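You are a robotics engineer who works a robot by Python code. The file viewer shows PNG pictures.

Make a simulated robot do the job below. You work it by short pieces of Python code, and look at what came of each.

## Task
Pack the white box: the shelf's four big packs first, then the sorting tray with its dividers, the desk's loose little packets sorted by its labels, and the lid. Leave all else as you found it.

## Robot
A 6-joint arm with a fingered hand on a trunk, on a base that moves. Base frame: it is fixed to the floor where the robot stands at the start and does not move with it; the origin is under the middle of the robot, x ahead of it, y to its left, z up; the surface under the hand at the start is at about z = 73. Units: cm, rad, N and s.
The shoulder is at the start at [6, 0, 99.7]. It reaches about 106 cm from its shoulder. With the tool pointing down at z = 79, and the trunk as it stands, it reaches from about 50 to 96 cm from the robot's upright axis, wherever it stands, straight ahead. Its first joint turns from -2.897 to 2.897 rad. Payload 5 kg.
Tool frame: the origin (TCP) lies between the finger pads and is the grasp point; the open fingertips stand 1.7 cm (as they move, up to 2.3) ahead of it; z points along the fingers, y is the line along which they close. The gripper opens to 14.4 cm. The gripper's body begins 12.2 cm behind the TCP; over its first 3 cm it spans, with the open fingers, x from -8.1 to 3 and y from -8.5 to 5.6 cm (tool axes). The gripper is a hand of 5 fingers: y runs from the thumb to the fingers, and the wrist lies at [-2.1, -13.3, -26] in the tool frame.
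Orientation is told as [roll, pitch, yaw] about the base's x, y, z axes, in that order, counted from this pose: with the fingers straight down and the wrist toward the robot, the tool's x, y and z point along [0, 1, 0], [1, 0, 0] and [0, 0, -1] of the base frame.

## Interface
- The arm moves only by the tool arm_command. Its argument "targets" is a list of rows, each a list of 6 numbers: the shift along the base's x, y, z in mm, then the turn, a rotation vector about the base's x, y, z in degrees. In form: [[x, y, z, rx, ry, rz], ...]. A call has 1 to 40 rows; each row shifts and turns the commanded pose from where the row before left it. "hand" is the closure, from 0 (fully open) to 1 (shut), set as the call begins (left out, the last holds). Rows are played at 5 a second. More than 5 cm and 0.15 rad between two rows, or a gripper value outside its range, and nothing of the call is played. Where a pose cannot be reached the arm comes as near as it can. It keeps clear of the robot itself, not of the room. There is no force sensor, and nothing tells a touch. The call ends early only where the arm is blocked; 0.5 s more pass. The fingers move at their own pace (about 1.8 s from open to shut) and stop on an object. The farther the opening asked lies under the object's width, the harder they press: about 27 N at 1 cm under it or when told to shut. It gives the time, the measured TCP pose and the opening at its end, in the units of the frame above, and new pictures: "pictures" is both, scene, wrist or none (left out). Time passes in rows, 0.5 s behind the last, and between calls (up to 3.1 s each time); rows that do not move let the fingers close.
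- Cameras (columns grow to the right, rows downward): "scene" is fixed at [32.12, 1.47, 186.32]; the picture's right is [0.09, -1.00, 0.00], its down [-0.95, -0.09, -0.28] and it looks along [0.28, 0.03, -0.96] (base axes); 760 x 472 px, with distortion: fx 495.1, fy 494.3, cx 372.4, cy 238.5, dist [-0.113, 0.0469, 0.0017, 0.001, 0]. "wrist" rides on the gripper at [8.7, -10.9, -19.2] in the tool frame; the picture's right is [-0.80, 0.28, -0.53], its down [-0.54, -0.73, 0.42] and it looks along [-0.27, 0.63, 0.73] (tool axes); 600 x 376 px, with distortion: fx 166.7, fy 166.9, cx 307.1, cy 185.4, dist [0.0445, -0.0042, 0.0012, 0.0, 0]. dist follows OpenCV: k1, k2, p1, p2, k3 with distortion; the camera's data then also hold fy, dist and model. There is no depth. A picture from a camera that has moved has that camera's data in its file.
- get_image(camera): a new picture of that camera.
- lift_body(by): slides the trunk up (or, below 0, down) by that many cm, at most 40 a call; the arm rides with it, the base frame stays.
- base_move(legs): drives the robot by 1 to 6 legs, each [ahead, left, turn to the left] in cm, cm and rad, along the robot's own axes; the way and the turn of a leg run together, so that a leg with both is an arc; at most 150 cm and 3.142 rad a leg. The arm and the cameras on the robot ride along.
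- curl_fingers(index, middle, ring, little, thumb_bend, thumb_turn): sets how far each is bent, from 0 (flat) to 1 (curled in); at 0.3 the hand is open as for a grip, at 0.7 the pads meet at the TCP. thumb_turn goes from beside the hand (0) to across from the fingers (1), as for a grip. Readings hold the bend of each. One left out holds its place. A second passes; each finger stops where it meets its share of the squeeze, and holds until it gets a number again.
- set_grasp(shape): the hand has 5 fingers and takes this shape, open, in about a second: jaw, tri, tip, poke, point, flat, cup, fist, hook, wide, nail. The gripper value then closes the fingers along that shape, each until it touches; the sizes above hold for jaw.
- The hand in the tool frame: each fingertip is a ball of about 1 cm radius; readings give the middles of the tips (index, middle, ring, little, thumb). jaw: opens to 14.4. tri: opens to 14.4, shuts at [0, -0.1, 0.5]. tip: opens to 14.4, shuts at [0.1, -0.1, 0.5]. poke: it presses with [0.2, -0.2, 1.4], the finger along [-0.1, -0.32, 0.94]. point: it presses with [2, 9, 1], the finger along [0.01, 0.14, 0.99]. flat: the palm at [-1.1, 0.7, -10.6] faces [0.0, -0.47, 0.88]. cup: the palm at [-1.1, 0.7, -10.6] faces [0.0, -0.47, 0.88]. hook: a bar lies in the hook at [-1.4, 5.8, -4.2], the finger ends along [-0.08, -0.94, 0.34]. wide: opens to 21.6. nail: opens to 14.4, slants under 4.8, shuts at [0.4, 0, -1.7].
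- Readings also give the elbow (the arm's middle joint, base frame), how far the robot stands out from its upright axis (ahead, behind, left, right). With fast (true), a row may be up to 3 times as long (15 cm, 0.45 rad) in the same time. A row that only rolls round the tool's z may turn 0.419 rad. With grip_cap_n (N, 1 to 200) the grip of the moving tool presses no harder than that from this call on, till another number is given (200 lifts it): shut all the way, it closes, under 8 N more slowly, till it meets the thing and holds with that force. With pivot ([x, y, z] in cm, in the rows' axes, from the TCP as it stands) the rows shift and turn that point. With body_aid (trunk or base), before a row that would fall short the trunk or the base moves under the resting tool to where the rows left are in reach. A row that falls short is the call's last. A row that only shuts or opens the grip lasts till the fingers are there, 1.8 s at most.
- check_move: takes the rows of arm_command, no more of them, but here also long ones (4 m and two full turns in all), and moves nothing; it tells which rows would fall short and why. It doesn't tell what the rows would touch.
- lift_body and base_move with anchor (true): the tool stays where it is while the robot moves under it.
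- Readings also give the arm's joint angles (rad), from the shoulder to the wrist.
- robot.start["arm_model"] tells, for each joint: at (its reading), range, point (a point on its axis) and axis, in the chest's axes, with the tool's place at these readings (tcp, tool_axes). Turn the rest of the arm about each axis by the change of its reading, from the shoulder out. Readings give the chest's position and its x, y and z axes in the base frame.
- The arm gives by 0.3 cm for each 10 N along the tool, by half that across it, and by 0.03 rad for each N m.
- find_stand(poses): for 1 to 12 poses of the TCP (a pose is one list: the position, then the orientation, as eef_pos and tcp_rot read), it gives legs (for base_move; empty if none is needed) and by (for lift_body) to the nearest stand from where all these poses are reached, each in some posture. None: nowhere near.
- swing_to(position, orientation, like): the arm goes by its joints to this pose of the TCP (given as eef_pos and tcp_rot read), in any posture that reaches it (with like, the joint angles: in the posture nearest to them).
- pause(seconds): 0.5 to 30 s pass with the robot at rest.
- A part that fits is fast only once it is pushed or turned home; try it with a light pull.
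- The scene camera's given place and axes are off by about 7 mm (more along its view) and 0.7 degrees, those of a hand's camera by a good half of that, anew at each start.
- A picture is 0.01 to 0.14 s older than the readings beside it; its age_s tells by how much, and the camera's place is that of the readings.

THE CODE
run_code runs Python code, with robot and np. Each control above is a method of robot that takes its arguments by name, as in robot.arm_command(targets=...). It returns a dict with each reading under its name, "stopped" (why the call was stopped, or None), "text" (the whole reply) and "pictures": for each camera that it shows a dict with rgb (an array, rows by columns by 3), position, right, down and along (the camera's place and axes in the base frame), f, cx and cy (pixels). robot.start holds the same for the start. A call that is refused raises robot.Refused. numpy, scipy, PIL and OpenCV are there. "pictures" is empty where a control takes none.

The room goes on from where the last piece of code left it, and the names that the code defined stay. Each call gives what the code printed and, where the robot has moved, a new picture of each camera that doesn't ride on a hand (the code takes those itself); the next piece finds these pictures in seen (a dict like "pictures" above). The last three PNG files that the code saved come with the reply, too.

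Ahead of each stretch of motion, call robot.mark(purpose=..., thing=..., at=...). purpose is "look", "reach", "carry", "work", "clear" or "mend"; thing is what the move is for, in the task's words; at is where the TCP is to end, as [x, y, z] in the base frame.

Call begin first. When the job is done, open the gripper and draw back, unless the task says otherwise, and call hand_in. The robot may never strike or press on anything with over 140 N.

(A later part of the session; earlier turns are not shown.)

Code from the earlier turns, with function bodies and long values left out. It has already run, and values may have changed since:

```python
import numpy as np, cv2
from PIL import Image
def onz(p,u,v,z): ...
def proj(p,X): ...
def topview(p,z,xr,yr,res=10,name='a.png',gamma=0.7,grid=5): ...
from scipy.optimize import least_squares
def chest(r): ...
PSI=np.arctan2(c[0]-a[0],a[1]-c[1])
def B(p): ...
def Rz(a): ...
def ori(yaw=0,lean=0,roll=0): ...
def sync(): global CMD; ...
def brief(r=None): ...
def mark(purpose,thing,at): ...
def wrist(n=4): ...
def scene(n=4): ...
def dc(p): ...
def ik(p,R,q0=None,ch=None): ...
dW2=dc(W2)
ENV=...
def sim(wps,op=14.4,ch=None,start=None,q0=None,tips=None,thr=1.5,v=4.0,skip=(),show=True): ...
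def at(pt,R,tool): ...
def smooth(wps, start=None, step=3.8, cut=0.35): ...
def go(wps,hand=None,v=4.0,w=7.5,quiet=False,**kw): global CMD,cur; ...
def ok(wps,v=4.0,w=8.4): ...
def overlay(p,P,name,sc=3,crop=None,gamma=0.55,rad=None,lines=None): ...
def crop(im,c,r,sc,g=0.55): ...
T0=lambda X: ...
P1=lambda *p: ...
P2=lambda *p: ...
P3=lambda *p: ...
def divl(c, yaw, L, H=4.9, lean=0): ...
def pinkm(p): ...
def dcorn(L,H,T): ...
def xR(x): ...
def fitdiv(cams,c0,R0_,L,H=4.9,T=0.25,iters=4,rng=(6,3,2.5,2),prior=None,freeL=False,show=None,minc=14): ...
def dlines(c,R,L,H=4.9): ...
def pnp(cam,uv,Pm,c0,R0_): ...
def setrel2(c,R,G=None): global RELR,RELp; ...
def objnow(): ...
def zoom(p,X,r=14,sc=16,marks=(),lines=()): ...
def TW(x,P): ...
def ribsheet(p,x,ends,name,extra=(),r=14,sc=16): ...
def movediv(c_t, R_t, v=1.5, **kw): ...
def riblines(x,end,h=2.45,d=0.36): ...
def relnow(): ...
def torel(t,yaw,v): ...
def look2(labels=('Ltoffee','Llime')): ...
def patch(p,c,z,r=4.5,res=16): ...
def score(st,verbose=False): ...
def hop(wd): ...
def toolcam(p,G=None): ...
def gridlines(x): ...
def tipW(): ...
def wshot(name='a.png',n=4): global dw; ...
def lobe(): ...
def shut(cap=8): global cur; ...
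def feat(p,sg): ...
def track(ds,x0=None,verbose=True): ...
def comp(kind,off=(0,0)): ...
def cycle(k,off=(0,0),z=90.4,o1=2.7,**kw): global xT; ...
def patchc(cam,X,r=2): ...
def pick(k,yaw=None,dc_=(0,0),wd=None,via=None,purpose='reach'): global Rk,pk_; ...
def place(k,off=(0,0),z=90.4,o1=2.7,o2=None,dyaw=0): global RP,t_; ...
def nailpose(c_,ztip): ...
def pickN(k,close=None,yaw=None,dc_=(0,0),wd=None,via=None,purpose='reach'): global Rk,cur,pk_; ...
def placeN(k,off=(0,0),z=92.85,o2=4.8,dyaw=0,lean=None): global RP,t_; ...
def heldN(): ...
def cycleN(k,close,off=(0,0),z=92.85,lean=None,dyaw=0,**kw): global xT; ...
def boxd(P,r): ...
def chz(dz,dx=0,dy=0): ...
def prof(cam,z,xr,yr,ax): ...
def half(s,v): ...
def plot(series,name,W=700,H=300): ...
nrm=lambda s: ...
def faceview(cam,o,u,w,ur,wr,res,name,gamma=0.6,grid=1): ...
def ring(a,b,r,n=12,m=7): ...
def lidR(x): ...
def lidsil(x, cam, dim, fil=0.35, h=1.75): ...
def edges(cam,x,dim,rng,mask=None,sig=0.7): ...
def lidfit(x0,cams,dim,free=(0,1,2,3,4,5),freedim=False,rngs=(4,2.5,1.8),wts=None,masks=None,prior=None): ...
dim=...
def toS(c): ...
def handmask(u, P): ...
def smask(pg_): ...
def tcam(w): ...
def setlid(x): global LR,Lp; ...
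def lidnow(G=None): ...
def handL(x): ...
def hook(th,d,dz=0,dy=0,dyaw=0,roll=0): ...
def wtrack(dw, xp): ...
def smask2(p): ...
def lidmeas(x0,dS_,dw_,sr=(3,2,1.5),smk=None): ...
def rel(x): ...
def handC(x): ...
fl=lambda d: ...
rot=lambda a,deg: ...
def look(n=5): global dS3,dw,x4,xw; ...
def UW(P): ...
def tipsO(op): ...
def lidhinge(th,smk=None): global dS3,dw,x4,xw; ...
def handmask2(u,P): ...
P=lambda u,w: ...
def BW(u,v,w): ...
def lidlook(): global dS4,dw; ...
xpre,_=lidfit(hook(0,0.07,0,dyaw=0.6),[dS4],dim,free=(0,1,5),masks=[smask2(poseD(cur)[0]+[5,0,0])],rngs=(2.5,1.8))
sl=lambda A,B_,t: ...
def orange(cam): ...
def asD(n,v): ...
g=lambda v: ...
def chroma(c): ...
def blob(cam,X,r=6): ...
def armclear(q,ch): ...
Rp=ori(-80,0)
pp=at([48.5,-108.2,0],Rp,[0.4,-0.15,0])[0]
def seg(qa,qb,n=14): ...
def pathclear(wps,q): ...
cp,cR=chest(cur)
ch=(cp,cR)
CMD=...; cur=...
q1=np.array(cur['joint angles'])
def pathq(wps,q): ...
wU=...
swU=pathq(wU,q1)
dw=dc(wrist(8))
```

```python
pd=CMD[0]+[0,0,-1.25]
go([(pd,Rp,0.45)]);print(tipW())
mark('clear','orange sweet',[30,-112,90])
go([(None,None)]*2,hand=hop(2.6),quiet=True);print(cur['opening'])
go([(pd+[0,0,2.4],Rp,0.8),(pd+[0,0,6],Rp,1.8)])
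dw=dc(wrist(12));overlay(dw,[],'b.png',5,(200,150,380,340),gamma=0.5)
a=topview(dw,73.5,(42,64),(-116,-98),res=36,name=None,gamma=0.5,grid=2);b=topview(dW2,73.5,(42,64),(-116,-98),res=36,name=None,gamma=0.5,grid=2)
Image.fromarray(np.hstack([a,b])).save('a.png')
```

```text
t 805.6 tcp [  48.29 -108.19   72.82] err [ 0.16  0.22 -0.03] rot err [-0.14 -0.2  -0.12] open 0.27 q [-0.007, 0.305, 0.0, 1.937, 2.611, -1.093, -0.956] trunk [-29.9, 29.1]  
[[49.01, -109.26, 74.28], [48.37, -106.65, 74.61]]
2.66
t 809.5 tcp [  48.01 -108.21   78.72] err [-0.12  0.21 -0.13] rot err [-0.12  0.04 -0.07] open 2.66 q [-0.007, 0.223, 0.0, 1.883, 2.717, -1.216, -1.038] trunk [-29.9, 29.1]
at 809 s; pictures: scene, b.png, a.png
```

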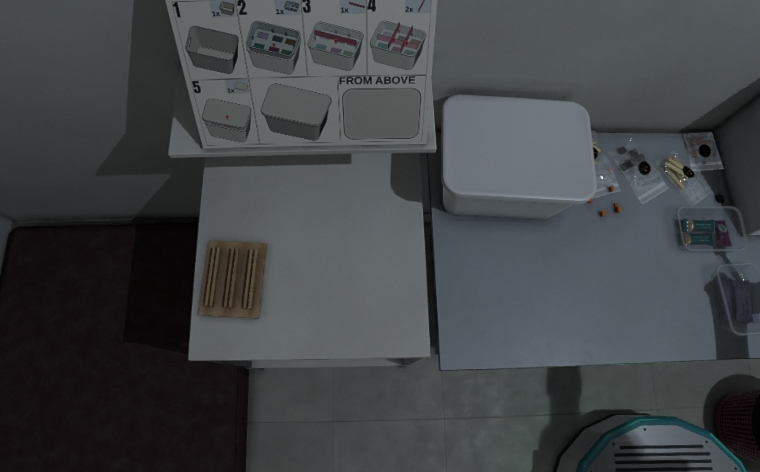

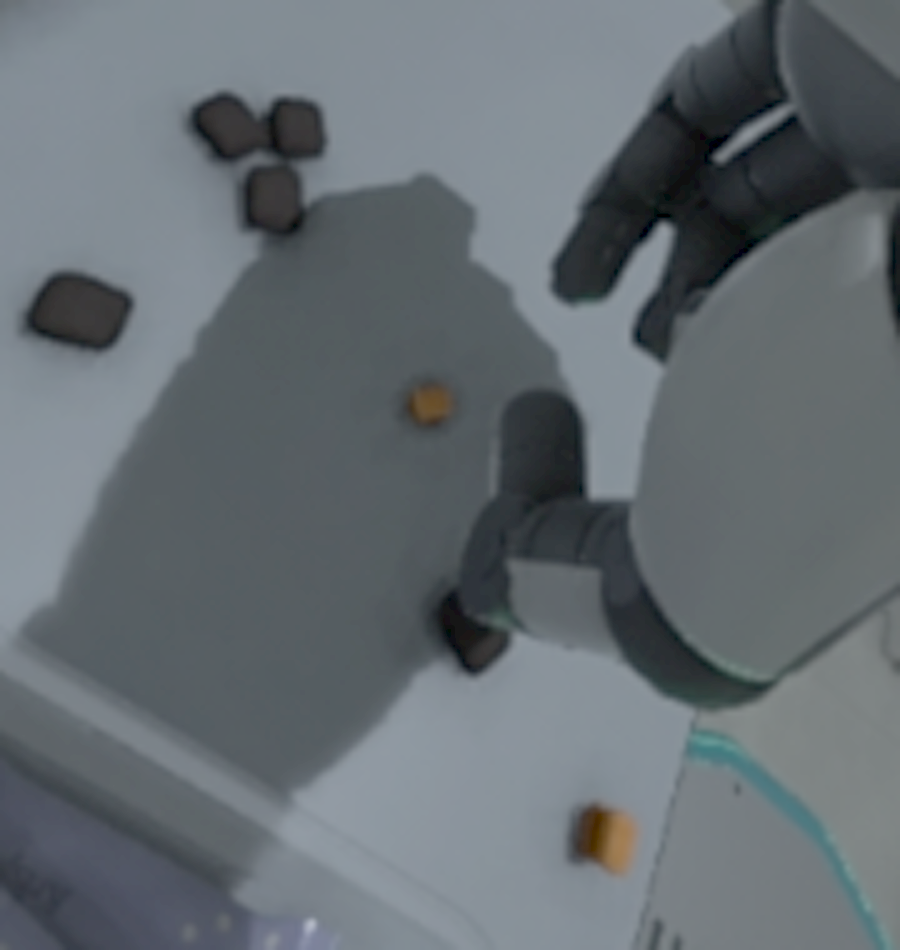

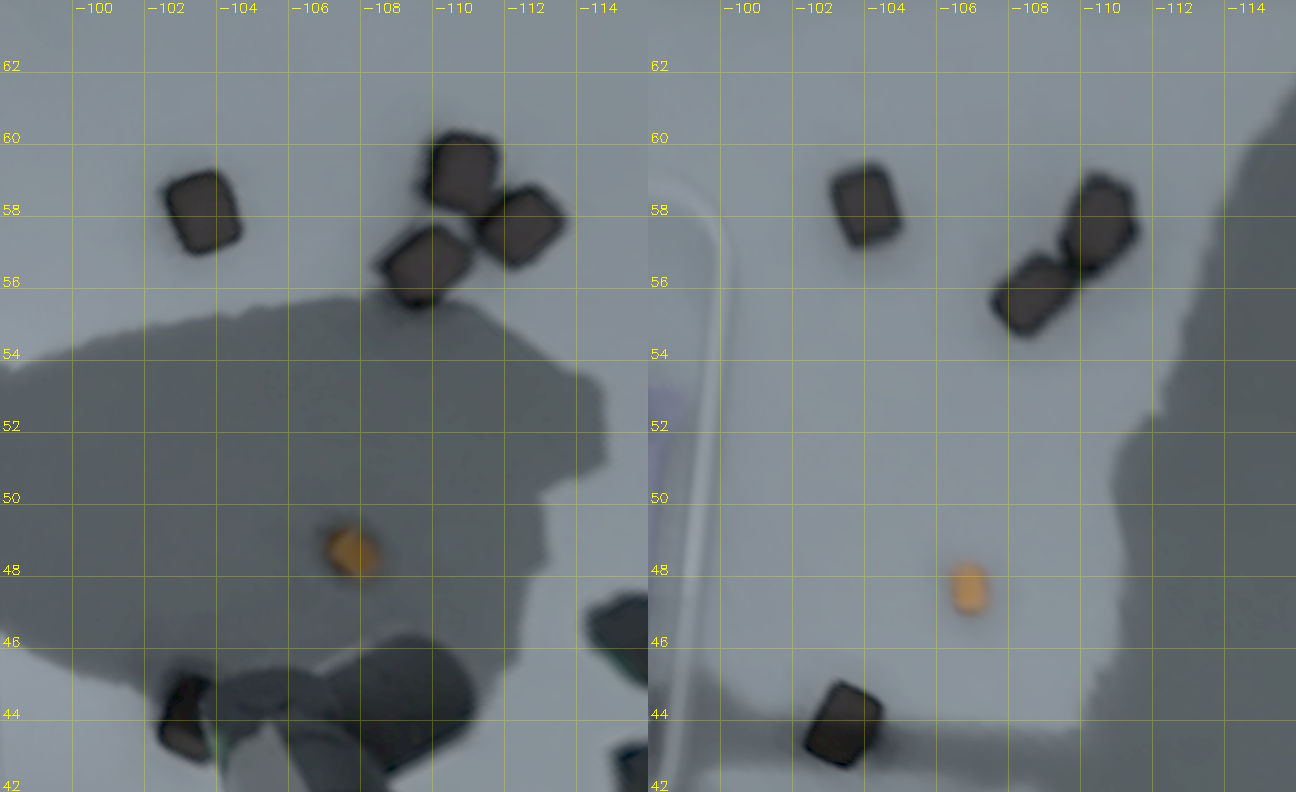

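```python
def fitsweet(cam,X,dims=None,show=None):
    u=proj(cam,X).round().astype(int);r=10;im=cam['rgb'][u[1]-r:u[1]+r+1,u[0]-r:u[0]+r+1].astype(float)
    bg=np.median(im.reshape(-1,3),0);n=im/bg;obs=n[...,0]-n[...,2]*1.0;lum=1-n[...,2]
    S=8
    def model(x):
        a,b,h=dims if dims else (x[5],x[6],0.5)
        t=np.linspace(0,2*np.pi,40);sq=np.c_[np.sign(np.cos(t))*abs(np.cos(t))**0.45*a/2,np.sign(np.sin(t))*abs(np.sin(t))**0.45*b/2]
        P=np.vstack([np.c_[sq*s_,np.full(40,z_)] for s_,z_ in((0.75,h/2),(1,h/5),(1,-h/5),(0.75,-h/2))])@Rz(x[2]).T+[x[0],x[1],X[2]]
        uv=(proj(cam,P)-(u-r)+0.5)*S-0.5;m=np.zeros(((2*r+1)*S,)*2,np.uint8);cv2.fillConvexPoly(m,(cv2.convexHull(uv.astype(np.float32))*16).astype(np.int32),255,cv2.LINE_AA,4)
        m=cv2.GaussianBlur(m.astype(np.float32)/255,(0,0),max(0.3,x[3])*S);return cv2.resize(m,(2*r+1,)*2,interpolation=cv2.INTER_AREA)*x[4]
    out=[]
    for y0 in range(-90,90,15):
        f=lambda y:(model(np.r_[y[:2],y0,y[2:]])-lum).ravel()
        y=np.array([X[0],X[1],0.9,lum.max()]+([] if dims else [1.35,1.0]))
        so=least_squares(f,y,jac=lambda y:np.array([(f(y+d)-f(y-d))/0.06 for d in np.eye(len(y))*0.03]).T,max_nfev=15);out.append((y0,round(so.cost*100,2),so.x.round(2).tolist()))
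    return out
dwS=dc(wrist(24))
for n,c,X in (('now',dwS,[48.6,-107.8,73.4]),('W2',dW2,[47.6,-106.9,73.4])):
    o=fitsweet(c,np.array(X),dims=(1.35,1.0,0.5));print(n,[(a,b) for a,b,_ in o],min(o,key=lambda x:x[1]))
a=topview(dwS,73.5,(46.6,50.6),(-109.8,-105.8),res=120,name=None,gamma=0.5,grid=1);b=topview(dW2,73.5,(45.6,49.6),(-108.9,-104.9),res=120,name=None,gamma=0.5,grid=1)
Image.fromarray(np.hstack([a[:478,:478],b[:478,:478]])).save('a.png')
```

```text
now [(-90, np.float64(107.58)), (-75, np.float64(117.7)), (-60, np.float64(126.35)), (-45, np.float64(130.47)), (-30, np.float64(129.43)), (-15, np.float64(125.24)), (0, np.float64(117.52)), (15, np.float64(107.86)), (30, np.float64(99.26)), (45, np.float64(94.42)), (60, np.float64(94.98)), (75, np.float64(99.3))] (45, np.float64(94.42), [48.65, -107.75, 2.34, 1.23])
W2 [(-90, np.float64(90.83)), (-75, np.float64(89.01)), (-60, np.float64(79.41)), (-45, np.float64(63.59)), (-30, np.float64(45.32)), (-15, np.float64(30.07)), (0, np.float64(22.51)), (15, np.float64(26.92)), (30, np.float64(43.04)), (45, np.float64(62.32)), (60, np.float64(77.4)), (75, np.float64(86.47))] (0, np.float64(22.51), [47.63, -106.91, 1.47, 0.73])
at 809 s; pictures: a.png
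```

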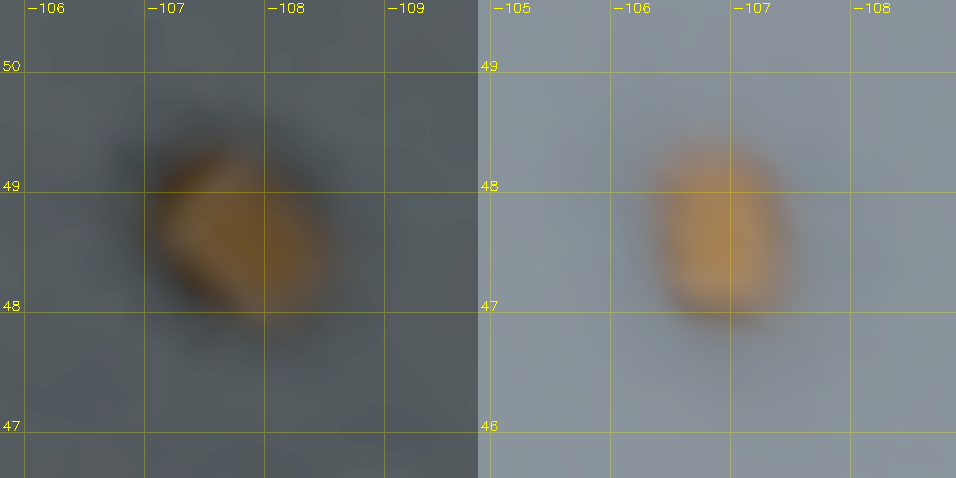

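```python
MT=[0.3,-0.1,0];Rq=ori(-120,0)
a_=at([48.62,-108.15,0],Rp,MT)[0]-[0.1,0.2,0];a_[2]=72.4
b_=at([48.2,-107.7,0],Rq,MT)[0]-[0.1,0.2,0];b_[2]=72.65
ENV['tub2']=(40.5,59,-97.5,-85,73,77.8)
sim([(a_,Rp),(a_+[0,0,1],Rp),(b_+[0,0,1],Rq),(b_,Rq),(b_+[0,0,6],Rq)],tips=[[0.4,2.3,-1.6],[-1.2,-0.64,-6.68],[-3.5,-0.98,-7.91],[-5.18,-1.04,-8.82],[0.3,-2.5,-1.7]],thr=4,skip=('desk',))
assert ok([(a_,Rp),(b_+[0,0,1],Rq),(b_,Rq)])
mark('mend','orange sweet',b_)
go([(a_+[0,0,1.2],Rp,1.6),(a_,Rp,0.5)]);print(tipW())
dw=dc(wrist(6));overlay(dw,[],'a.png',10,(255,180,345,270),gamma=0.5)
go([(None,None)]*6,hand=1.0,grip_cap_n=5,quiet=True);print(cur['opening'])
go([(a_+[0,0,1.3],Rp,0.7),(b_+[0,0,1.0],Rq,0.7),(b_,Rq,0.5)],w=7);print(tipW())
dw=dc(wrist(6));overlay(dw,[],'c.png',10,(255,180,345,270),gamma=0.5)
mark('clear','orange sweet',[30,-112,90])
go([(None,None)]*2,hand=hop(2.6),quiet=True)
go([(b_+[0,0,2.4],Rq,0.8),(b_+[-1,0,6],Rq,1.8)])
dwS=dc(wrist(20));X=onz(dwS,*blob(dwS,[48.2,-107.5,73.4],9),73.4);print(X)
a=topview(dwS,73.5,(42,64),(-116,-98),res=36,name=None,gamma=0.5,grid=2);b=topview(dW2,73.5,(42,64),(-116,-98),res=36,name=None,gamma=0.5,grid=2)
Image.fromarray(np.hstack([a,b])).save('b.png')
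o=fitsweet(dwS,X,dims=(1.35,1.0,0.5));print([(a,float(b)) for a,b,_ in o])
```

```text
0 [  48.24 -108.5    72.4 ] err 0.0 dq 0.07 min|q6| 1.08 [ 0.    0.32  0.    1.94  2.61 -1.08 -0.96] {}
1 [  48.24 -108.5    73.4 ] err 0.0 dq 0.02 min|q6| 1.10 [ 0.    0.3   0.    1.93  2.62 -1.1  -0.98] {}
2 [  47.79 -107.84   73.65] err 5.0 dq 0.12 min|q6| 1.20 [-0.03  0.43  0.    1.79  2.86 -1.46 -0.33] {'shL': (3.4, 'cam')}
3 [  47.79 -107.84   72.65] err 4.7 dq 0.02 min|q6| 1.45 [-0.03  0.45  0.    1.79  2.86 -1.45 -0.33] {'shL': (3.5, 'cam')}
4 [  47.79 -107.84   78.65] err 6.4 dq 0.05 min|q6| 1.48 [-0.04  0.35  0.    1.8   2.86 -1.51 -0.35] {'shL': (3.5, 'cam'), 'sh1': (3.6, 'cam')}
would fall short: row 6, 7 (row 6: joint 4 at its end (1 is at the shoulder); short by 0.5 cm and 0.157 rad; another posture of the arm reaches the last pose; with body_aid the robot looks for a place from which the rows are in reach)
fingertips at the last pose, as now bent (base frame): [[59.0, -104.0, 74.3], [58.8, -100.6, 79.4], [56.9, -99.3, 80.6], [55.5, -98.5, 81.5], [61.0, -99.5, 74.5]]
Traceback (most recent call last):
  File "code287", line 6, in <module>
    assert ok([(a_,Rp),(b_+[0,0,1],Rq),(b_,Rq)])
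           ~~^^^^^^^^^^^^^^^^^^^^^^^^^^^^^^^^^^^
AssertionError
at 809 s; pictures: scene
```

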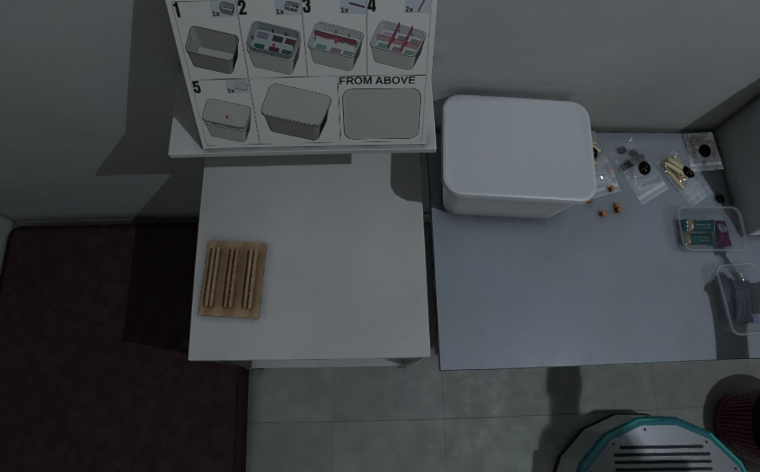

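```python
cp,cR=chest(cur);q1=np.array(cur['joint angles'])
for dzz in (10,15,20,25):
    c_=(cp+[0,0,dzz],cR);print(dzz,[ (ik(p_,R_,q1,c_)[0].round(2).tolist(),round(ik(p_,R_,q1,c_)[1],1)) for p_,R_ in ((a_,Rp),(b_+[0,0,1],Rq),(b_+[-1,0,6],Rq))])
```

```text
10 [([0.0, 0.5, 0.0, 1.97, 2.41, -0.92, -0.79], 0.0), ([-0.02, 0.62, 0.0, 1.74, 2.86, -1.36, -0.31], 2.5), ([-0.02, 0.5, 0.0, 1.8, 2.86, -1.4, -0.32], 3.5)]
15 [([0.0, 0.61, 0.0, 1.96, 2.31, -0.86, -0.69], 0.0), ([-0.02, 0.73, 0.0, 1.69, 2.86, -1.33, -0.3], 1.3), ([-0.02, 0.6, 0.0, 1.77, 2.86, -1.36, -0.31], 2.2)]
20 [([0.0, 0.72, 0.0, 1.93, 2.2, -0.81, -0.58], 0.0), ([-0.01, 0.84, 0.0, 1.63, 2.86, -1.29, -0.29], 0.3), ([-0.02, 0.71, 0.0, 1.72, 2.86, -1.32, -0.29], 1.1)]
25 [([0.0, 0.84, 0.0, 1.89, 2.11, -0.78, -0.48], 0.0), ([-0.01, 0.95, 0.0, 1.58, 2.84, -1.24, -0.27], 0.0), ([-0.01, 0.83, 0.0, 1.66, 2.86, -1.29, -0.29], 0.1)]
at 809 s; pictures: none, as the robot has not moved
```

```python
Rq=ori(-110,0);b_=at([48.2,-107.7,0],Rq,MT)[0]-[0.1,0.2,0];b_[2]=72.65
c_=(cp+[0,0,15],cR);print([(ik(p_,R_,q1,c_)[0].round(2).tolist(),round(ik(p_,R_,q1,c_)[1],1)) for p_,R_ in ((b_+[0,0,1],Rq),(b_+[0,0,2.4],Rq))])
mark('mend','orange sweet',b_)
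cur=robot.lift_body(by=15,anchor=True);brief();sync()
Rr=ori(-95,0)
assert ok([(a_,Rp),(b_+[0,0,1],Rq),(b_,Rq),(b_+[0,0,2.4],Rq),(b_+[-1,0,6],Rr)])
go([(a_+[0,0,1.2],Rp,1.6),(a_,Rp,0.5)]);print(tipW())
dw=dc(wrist(6));overlay(dw,[],'a.png',10,(255,180,345,270),gamma=0.5)
```

```text
[([-0.02, 0.7, 0.0, 1.73, 2.79, -1.26, -0.42], 0.0), ([-0.02, 0.68, 0.0, 1.73, 2.8, -1.28, -0.43], 0.0)]
t 812.3 tcp [  48.03 -108.34   78.8 ] err [-0.1   0.07 -0.05] rot err [-0.26  0.13 -0.07] open 2.66 q [-0.005, 0.464, 0.0, 1.97, 2.445, -0.951, -0.812] trunk [-44.9, 14.1]  
t 813.9 tcp [  48.32 -108.26   72.49] err [0.07 0.25 0.09] rot err [ 0.21 -0.2  -0.18] open 2.69 q [0.0, 0.599, 0.0, 1.96, 2.316, -0.86, -0.693] trunk [-44.9, 14.1]  
[[49.07, -110.61, 74.03], [48.2, -105.7, 74.29]]
at 814 s; pictures: scene, a.png
```

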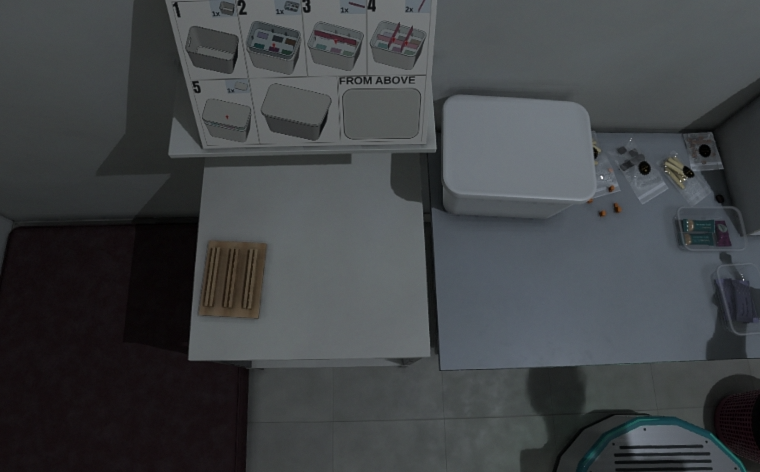

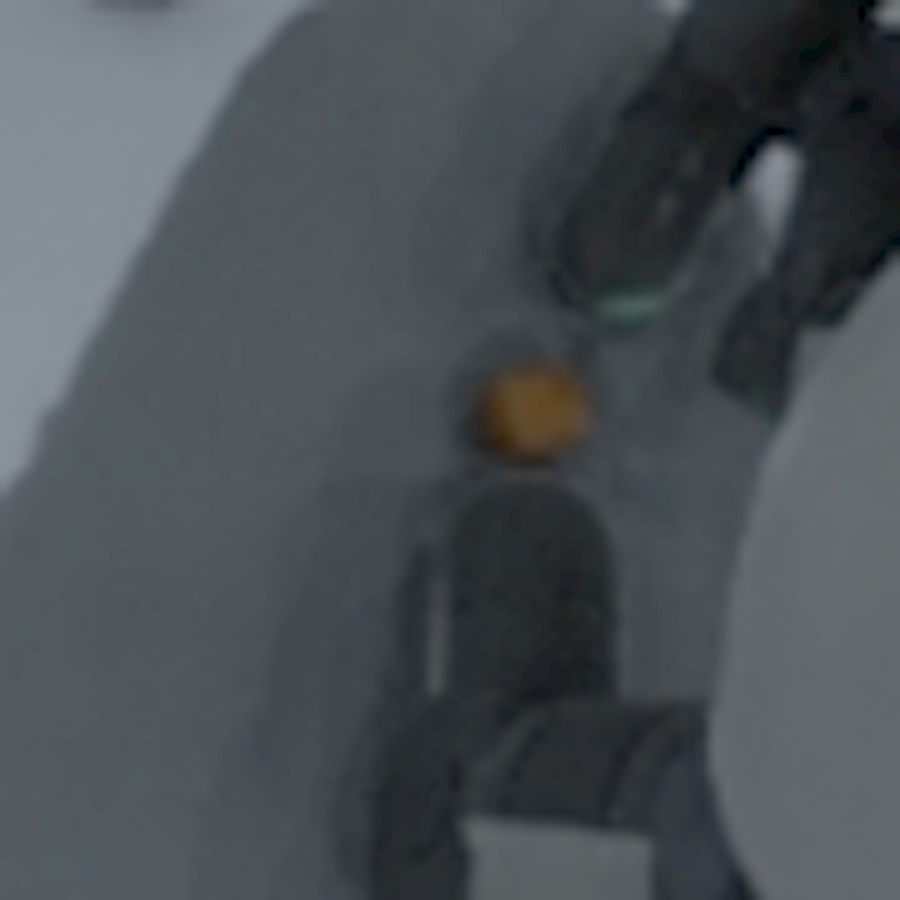

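```python
go([(a_+[0.12,0,0],Rp)]+[(None,None)]*5,hand=1.0,grip_cap_n=5,quiet=True);print(cur['opening'])
go([(CMD[0]+[0,0,1.2],Rp,0.7),(b_+[0,0,0.9],Rq,0.7),(b_,Rq,0.5)],w=7);print(tipW())
dw=dc(wrist(6));overlay(dw,[],'c.png',10,(255,180,345,270),gamma=0.5)
mark('clear','orange sweet',[30,-112,90])
go([(None,None)]*2,hand=hop(2.6),quiet=True)
go([(b_+[0,0,2.4],Rq,0.8),(b_+[-1,0,6],Rr,1.8)])
dwS=dc(wrist(20));X=onz(dwS,*blob(dwS,[48.2,-107.5,73.4],9),73.4);print(X)
a=topview(dwS,73.5,(42,64),(-116,-98),res=36,name=None,gamma=0.5,grid=2);b=topview(dW2,73.5,(42,64),(-116,-98),res=36,name=None,gamma=0.5,grid=2)
Image.fromarray(np.hstack([a,b])).save('b.png')
topview(dwS,73.5,(X[0]-2,X[0]+2),(X[1]-2,X[1]+2),res=120,name='a.png',gamma=0.5,grid=1)
o=fitsweet(dwS,X,dims=(1.35,1.0,0.5));print([(a,float(b)) for a,b,_ in o])
```

```text
0.61
t 818.9 tcp [  47.77 -107.72   72.66] err [-0.01  0.17  0.01] rot err [ 0.12 -0.17  0.08] open 0.34 q [-0.024, 0.716, 0.0, 1.73, 2.78, -1.248, -0.421] trunk [-44.9, 14.1]  
[[47.88, -108.99, 74.14], [48.69, -106.44, 74.46]]
t 822.5 tcp [  46.83 -107.66   78.61] err [ 0.05  0.23 -0.04] rot err [ 0.27 -0.2  -0.14] open 2.57 q [-0.028, 0.51, 0.0, 1.899, 2.642, -1.14, -0.627] trunk [-44.9, 14.1]  
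[  47.97 -107.45   73.4 ]
[(-90, 143.11), (-75, 143.23), (-60, 138.11), (-45, 129.42), (-30, 120.54), (-15, 112.54), (0, 107.06), (15, 106.19), (30, 110.75), (45, 120.1), (60, 129.64), (75, 137.88)]
at 822 s; pictures: scene, c.png, b.png, a.png
```

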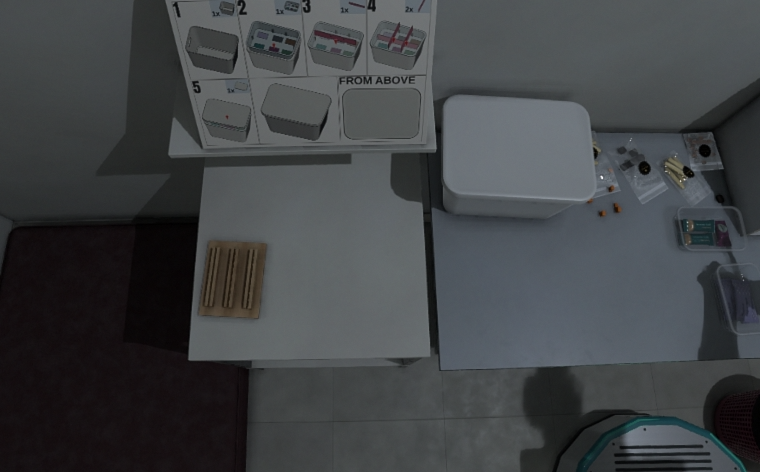

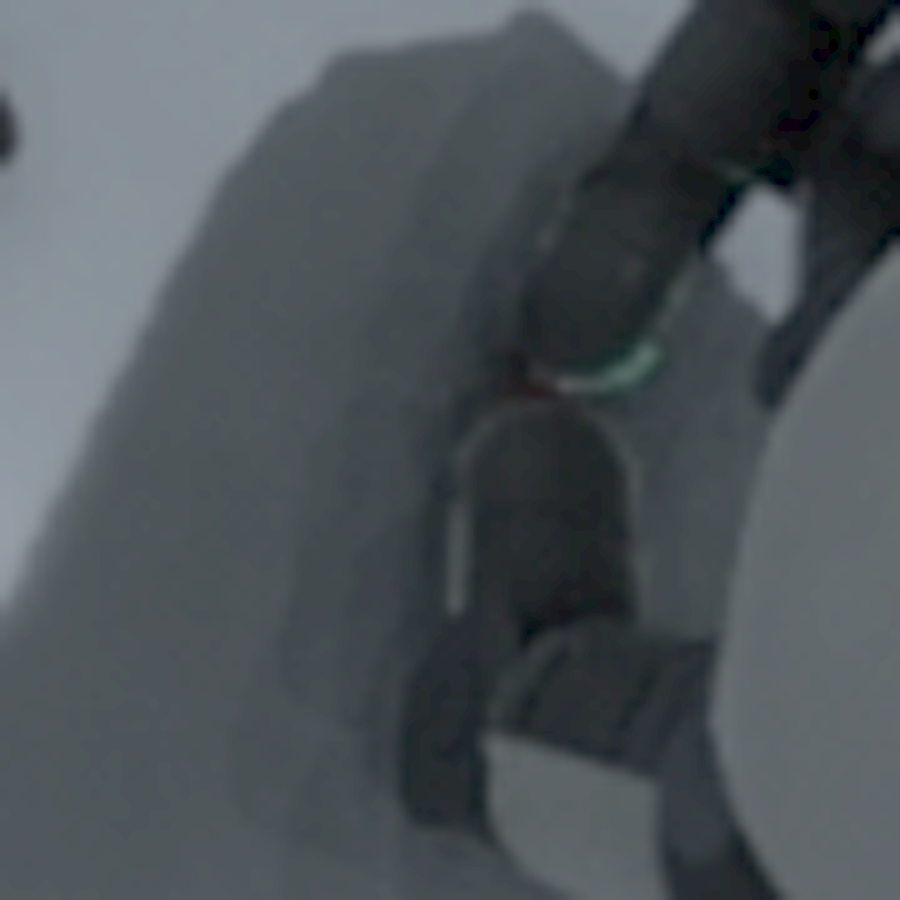

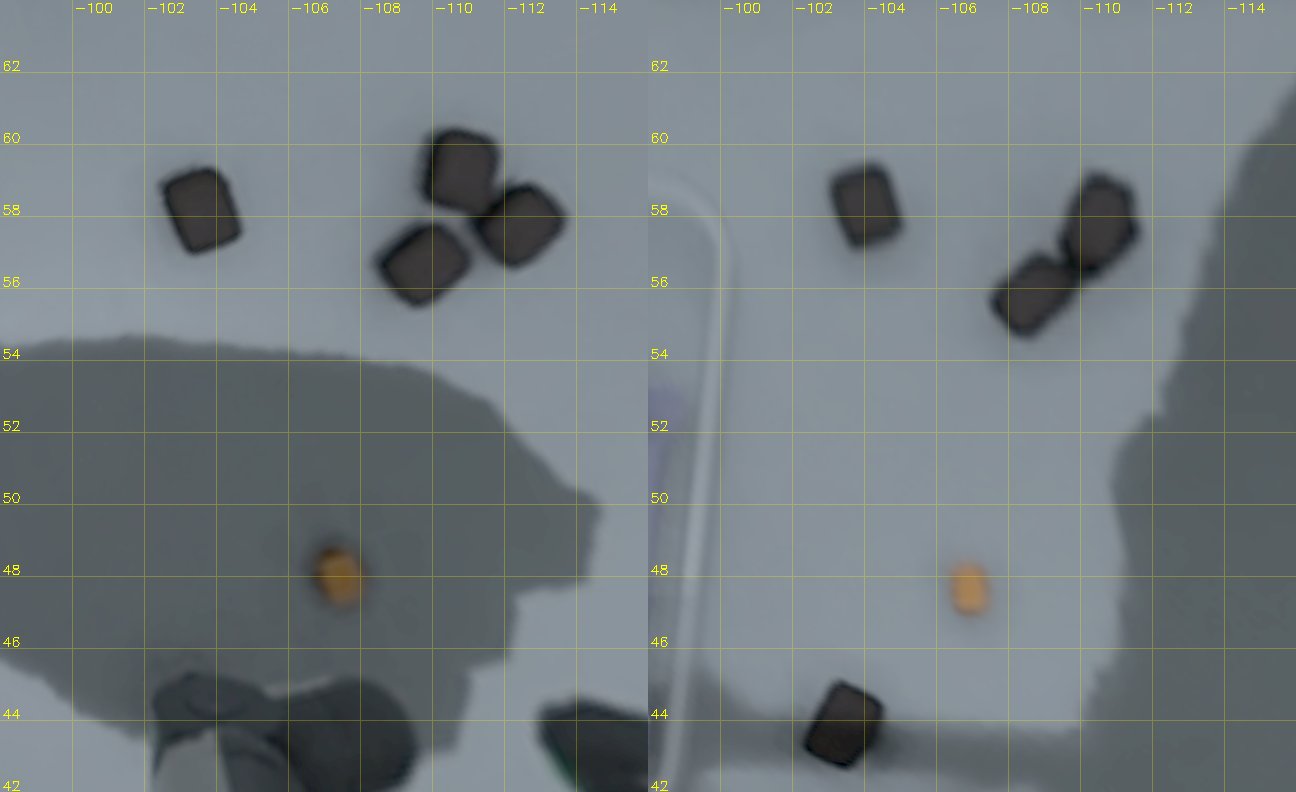

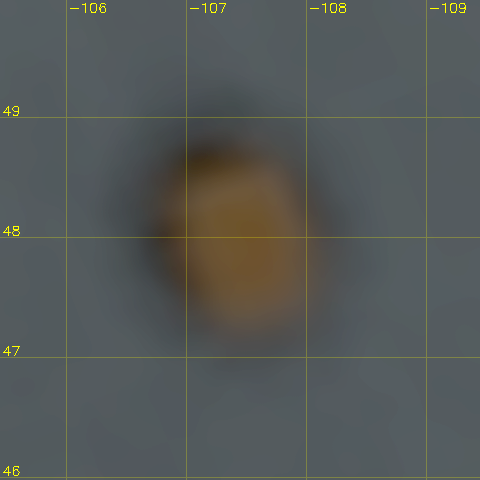

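```python
pe=np.array([27,-120,90.])
w_=[(CMD[0]+[-3,-2,7],ori(-90,3)),(pe,ori(-85,10))]
sw=smooth(w_,None,3.4);assert ok(sw)
mark('clear','orange sweet',pe)
go(sw,w=8.4,hand=0.0,grip_cap_n=200)
SF=scene(12);dSF=dc(SF);dwF=dc(wrist(10))
xF,_=lidfit(xpre,[dSF],dim,free=(0,1,5),rngs=(2.5,1.8));print(fl(rel(xF)))
Image.fromarray((255*(SF['rgb']/255.)**0.65).astype(np.uint8)).resize((1520,944),Image.LANCZOS).save('a.png')
overlay(dwF,[],'b.png',2.5,None,gamma=0.55)
```

```text
t 825.1 tcp [  26.97 -119.96   90.18] err [-0.03  0.04  0.18] rot err [ 0.15 -0.04 -0.04] open 13.63 q [0.26, -0.178, 0.0, 2.515, 2.25, -0.974, -0.86] trunk [-44.9, 14.1]  
lid [ 81.37 -35.97  91.9    0.     0.    -4.22] [12.15 16.66  4.23] n [76] med 0.17
{'d': 0.24, 'dy': 0.06, 'dz': 0.0, 'roll': 0.0, 'th': 0.0, 'dyaw': 0.57}
at 826 s; pictures: scene, a.png, b.png
```

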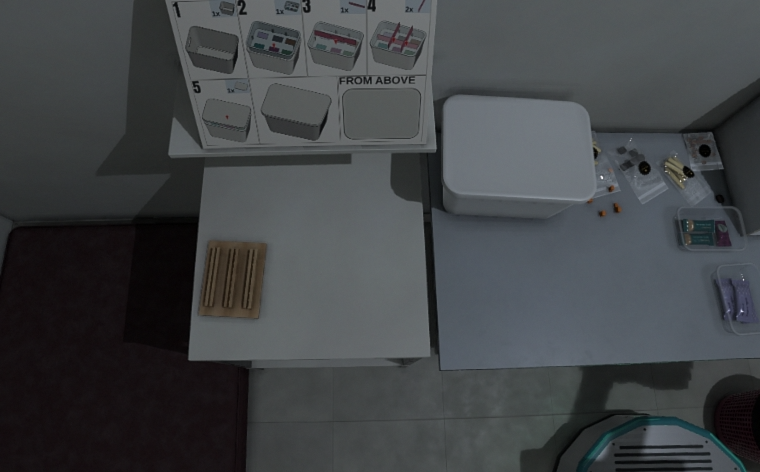

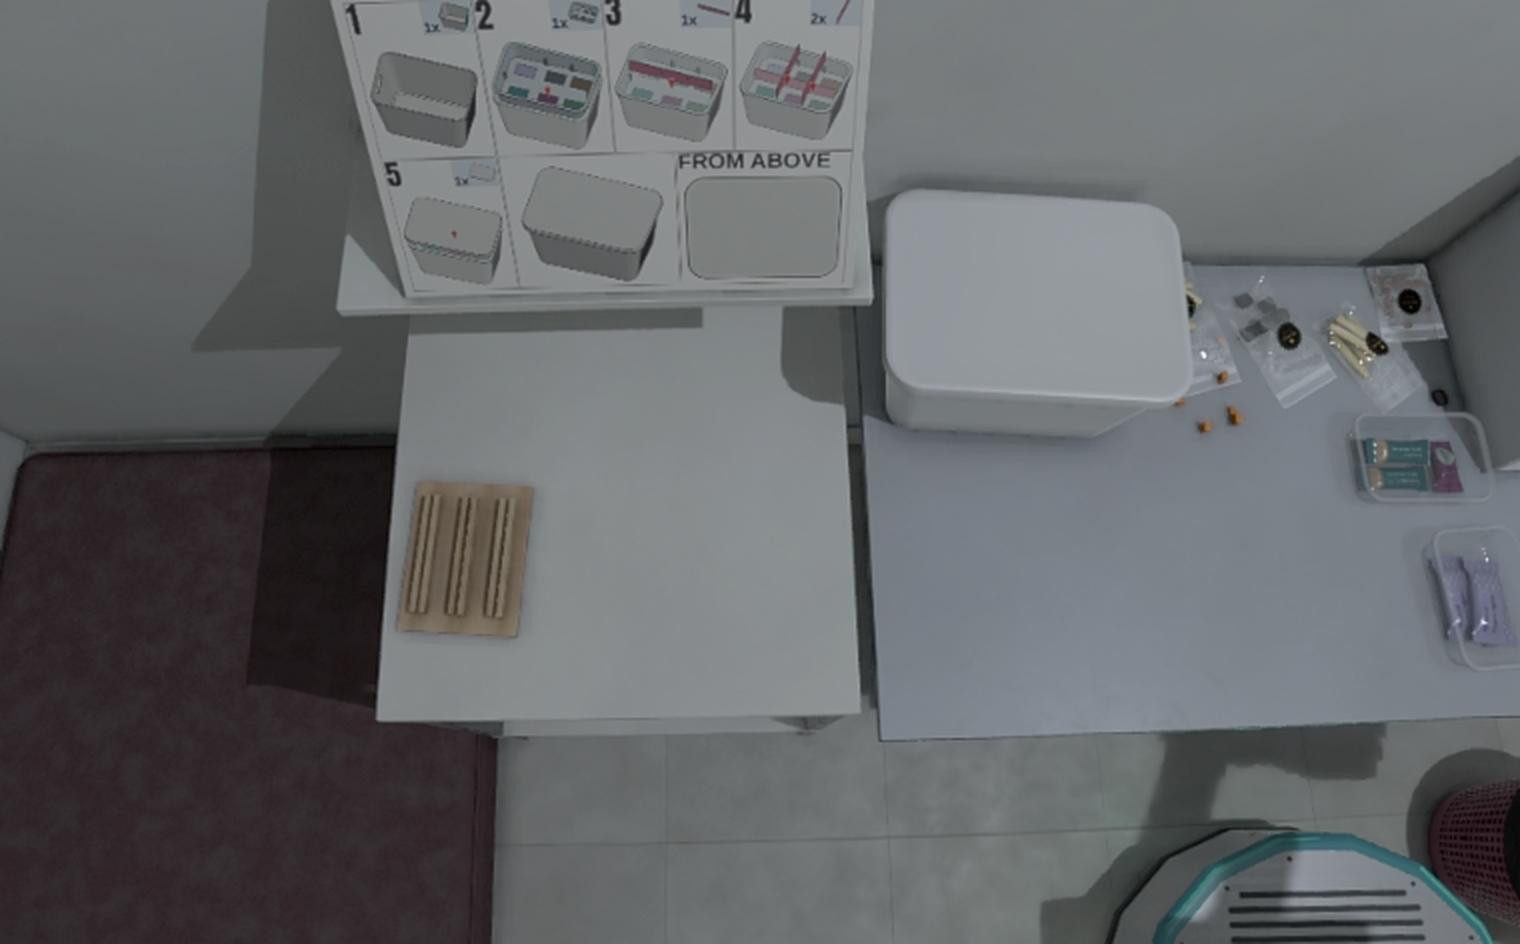

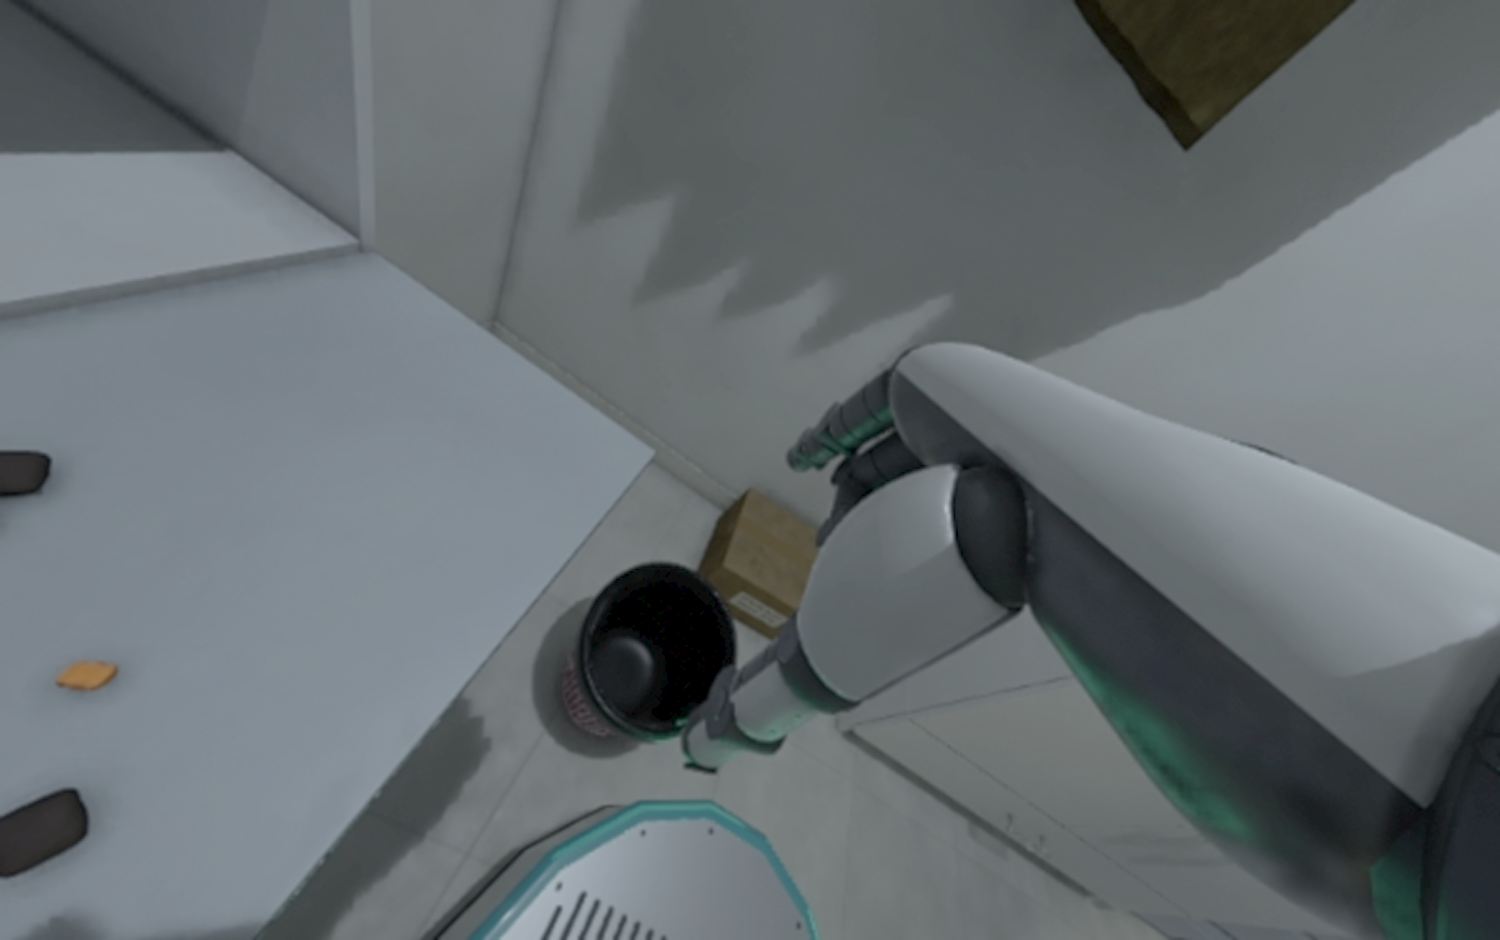

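```python
from PIL import Image
r = robot.get_image(camera="scene")
p = r["pictures"]["scene"] if "pictures" in r else r
im = Image.fromarray(np.asarray(p["rgb"]).astype(np.uint8))
im = im.resize((im.width*2, im.height*2), Image.LANCZOS)
im.save("final_scene.png")
r2 = robot.get_image(camera="wrist")
p2 = r2["pictures"]["wrist"] if "pictures" in r2 else r2
im2 = Image.fromarray(np.asarray(p2["rgb"]).astype(np.uint8))
im2 = im2.resize((im2.width*2, im2.height*2), Image.LANCZOS)
im2.save("final_wrist.png")
print(r.get("text","")[:800])
```

```text
taken
at 828 s; pictures: final_scene.png, final_wrist.png
```

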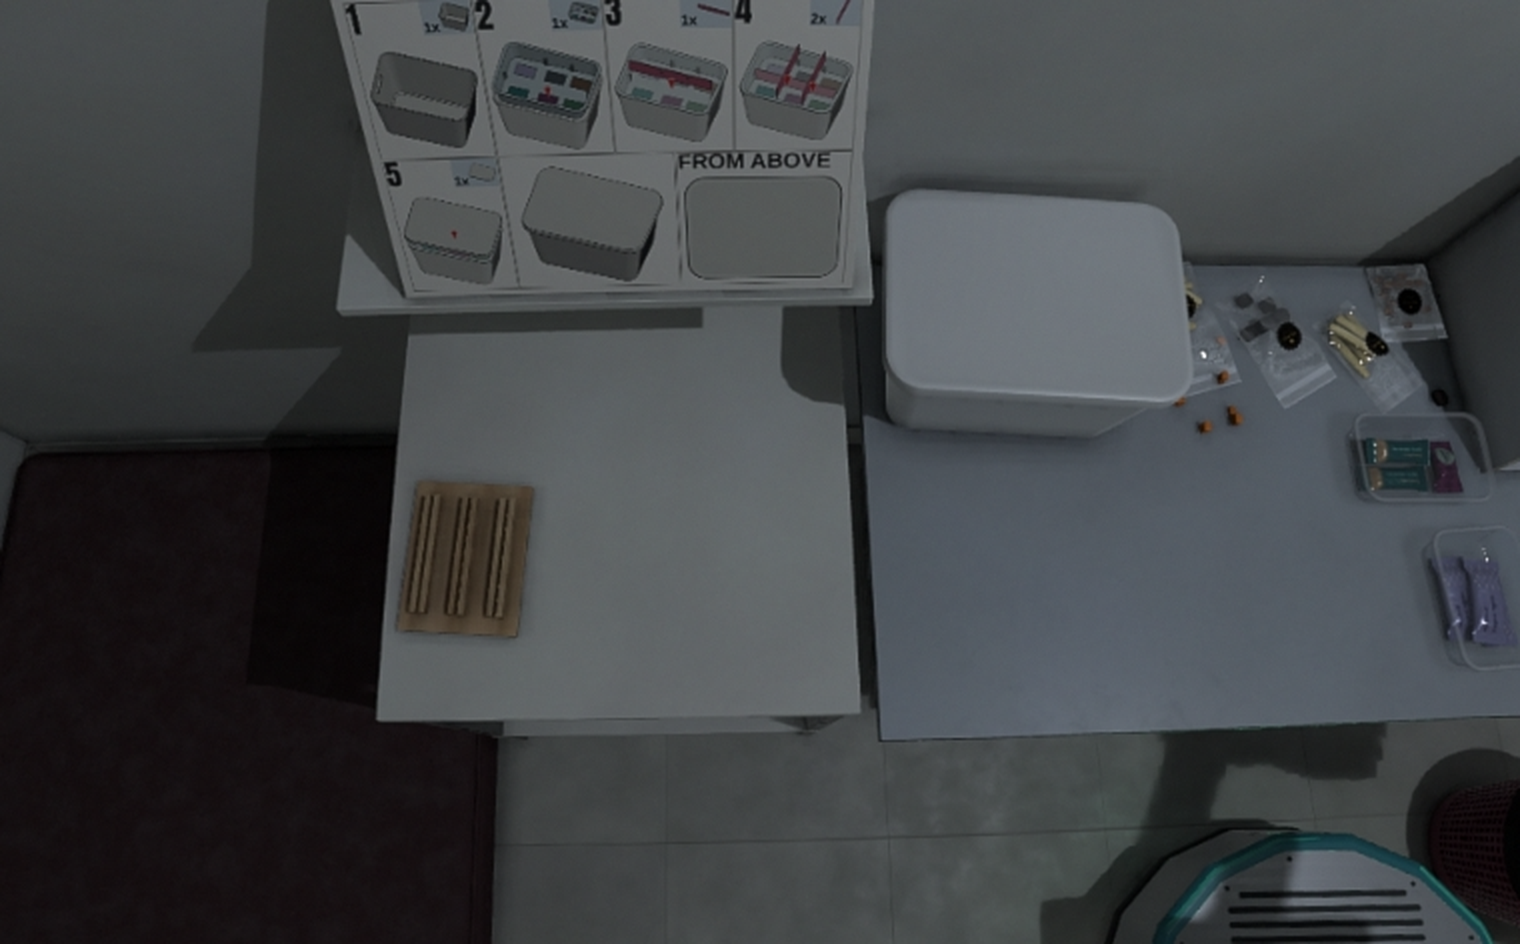

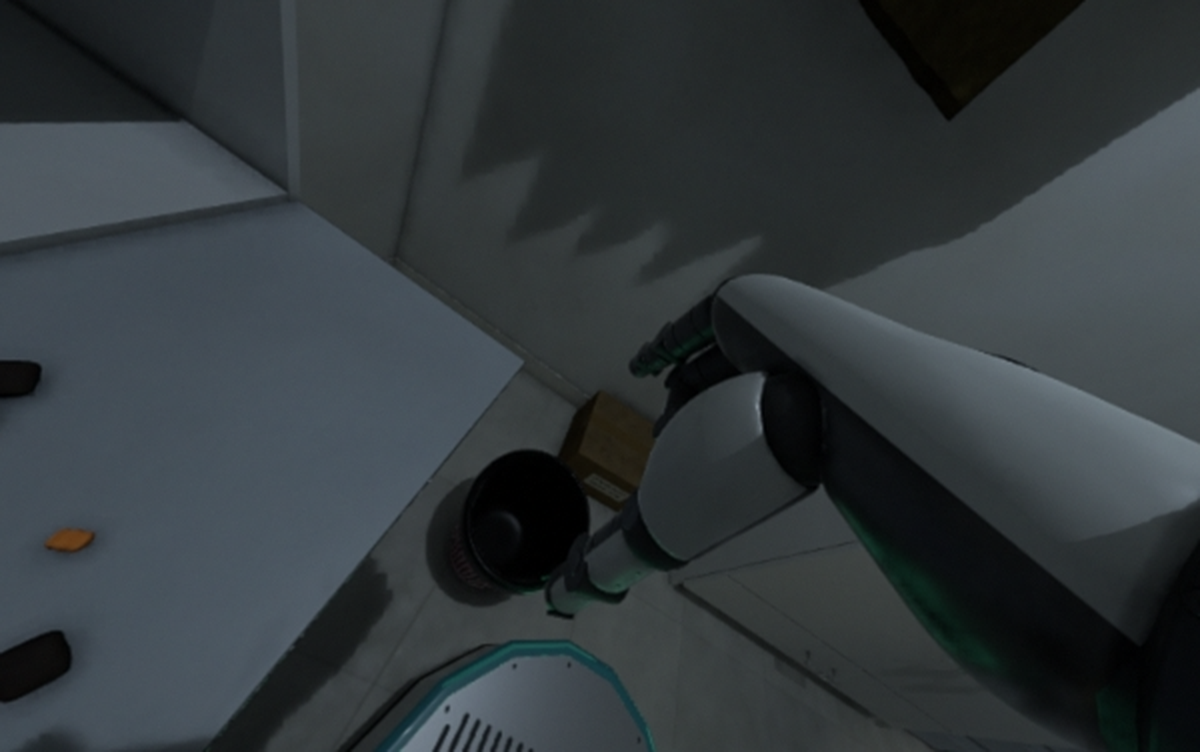

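Request:
hand_in()

```text
Handed in.
```

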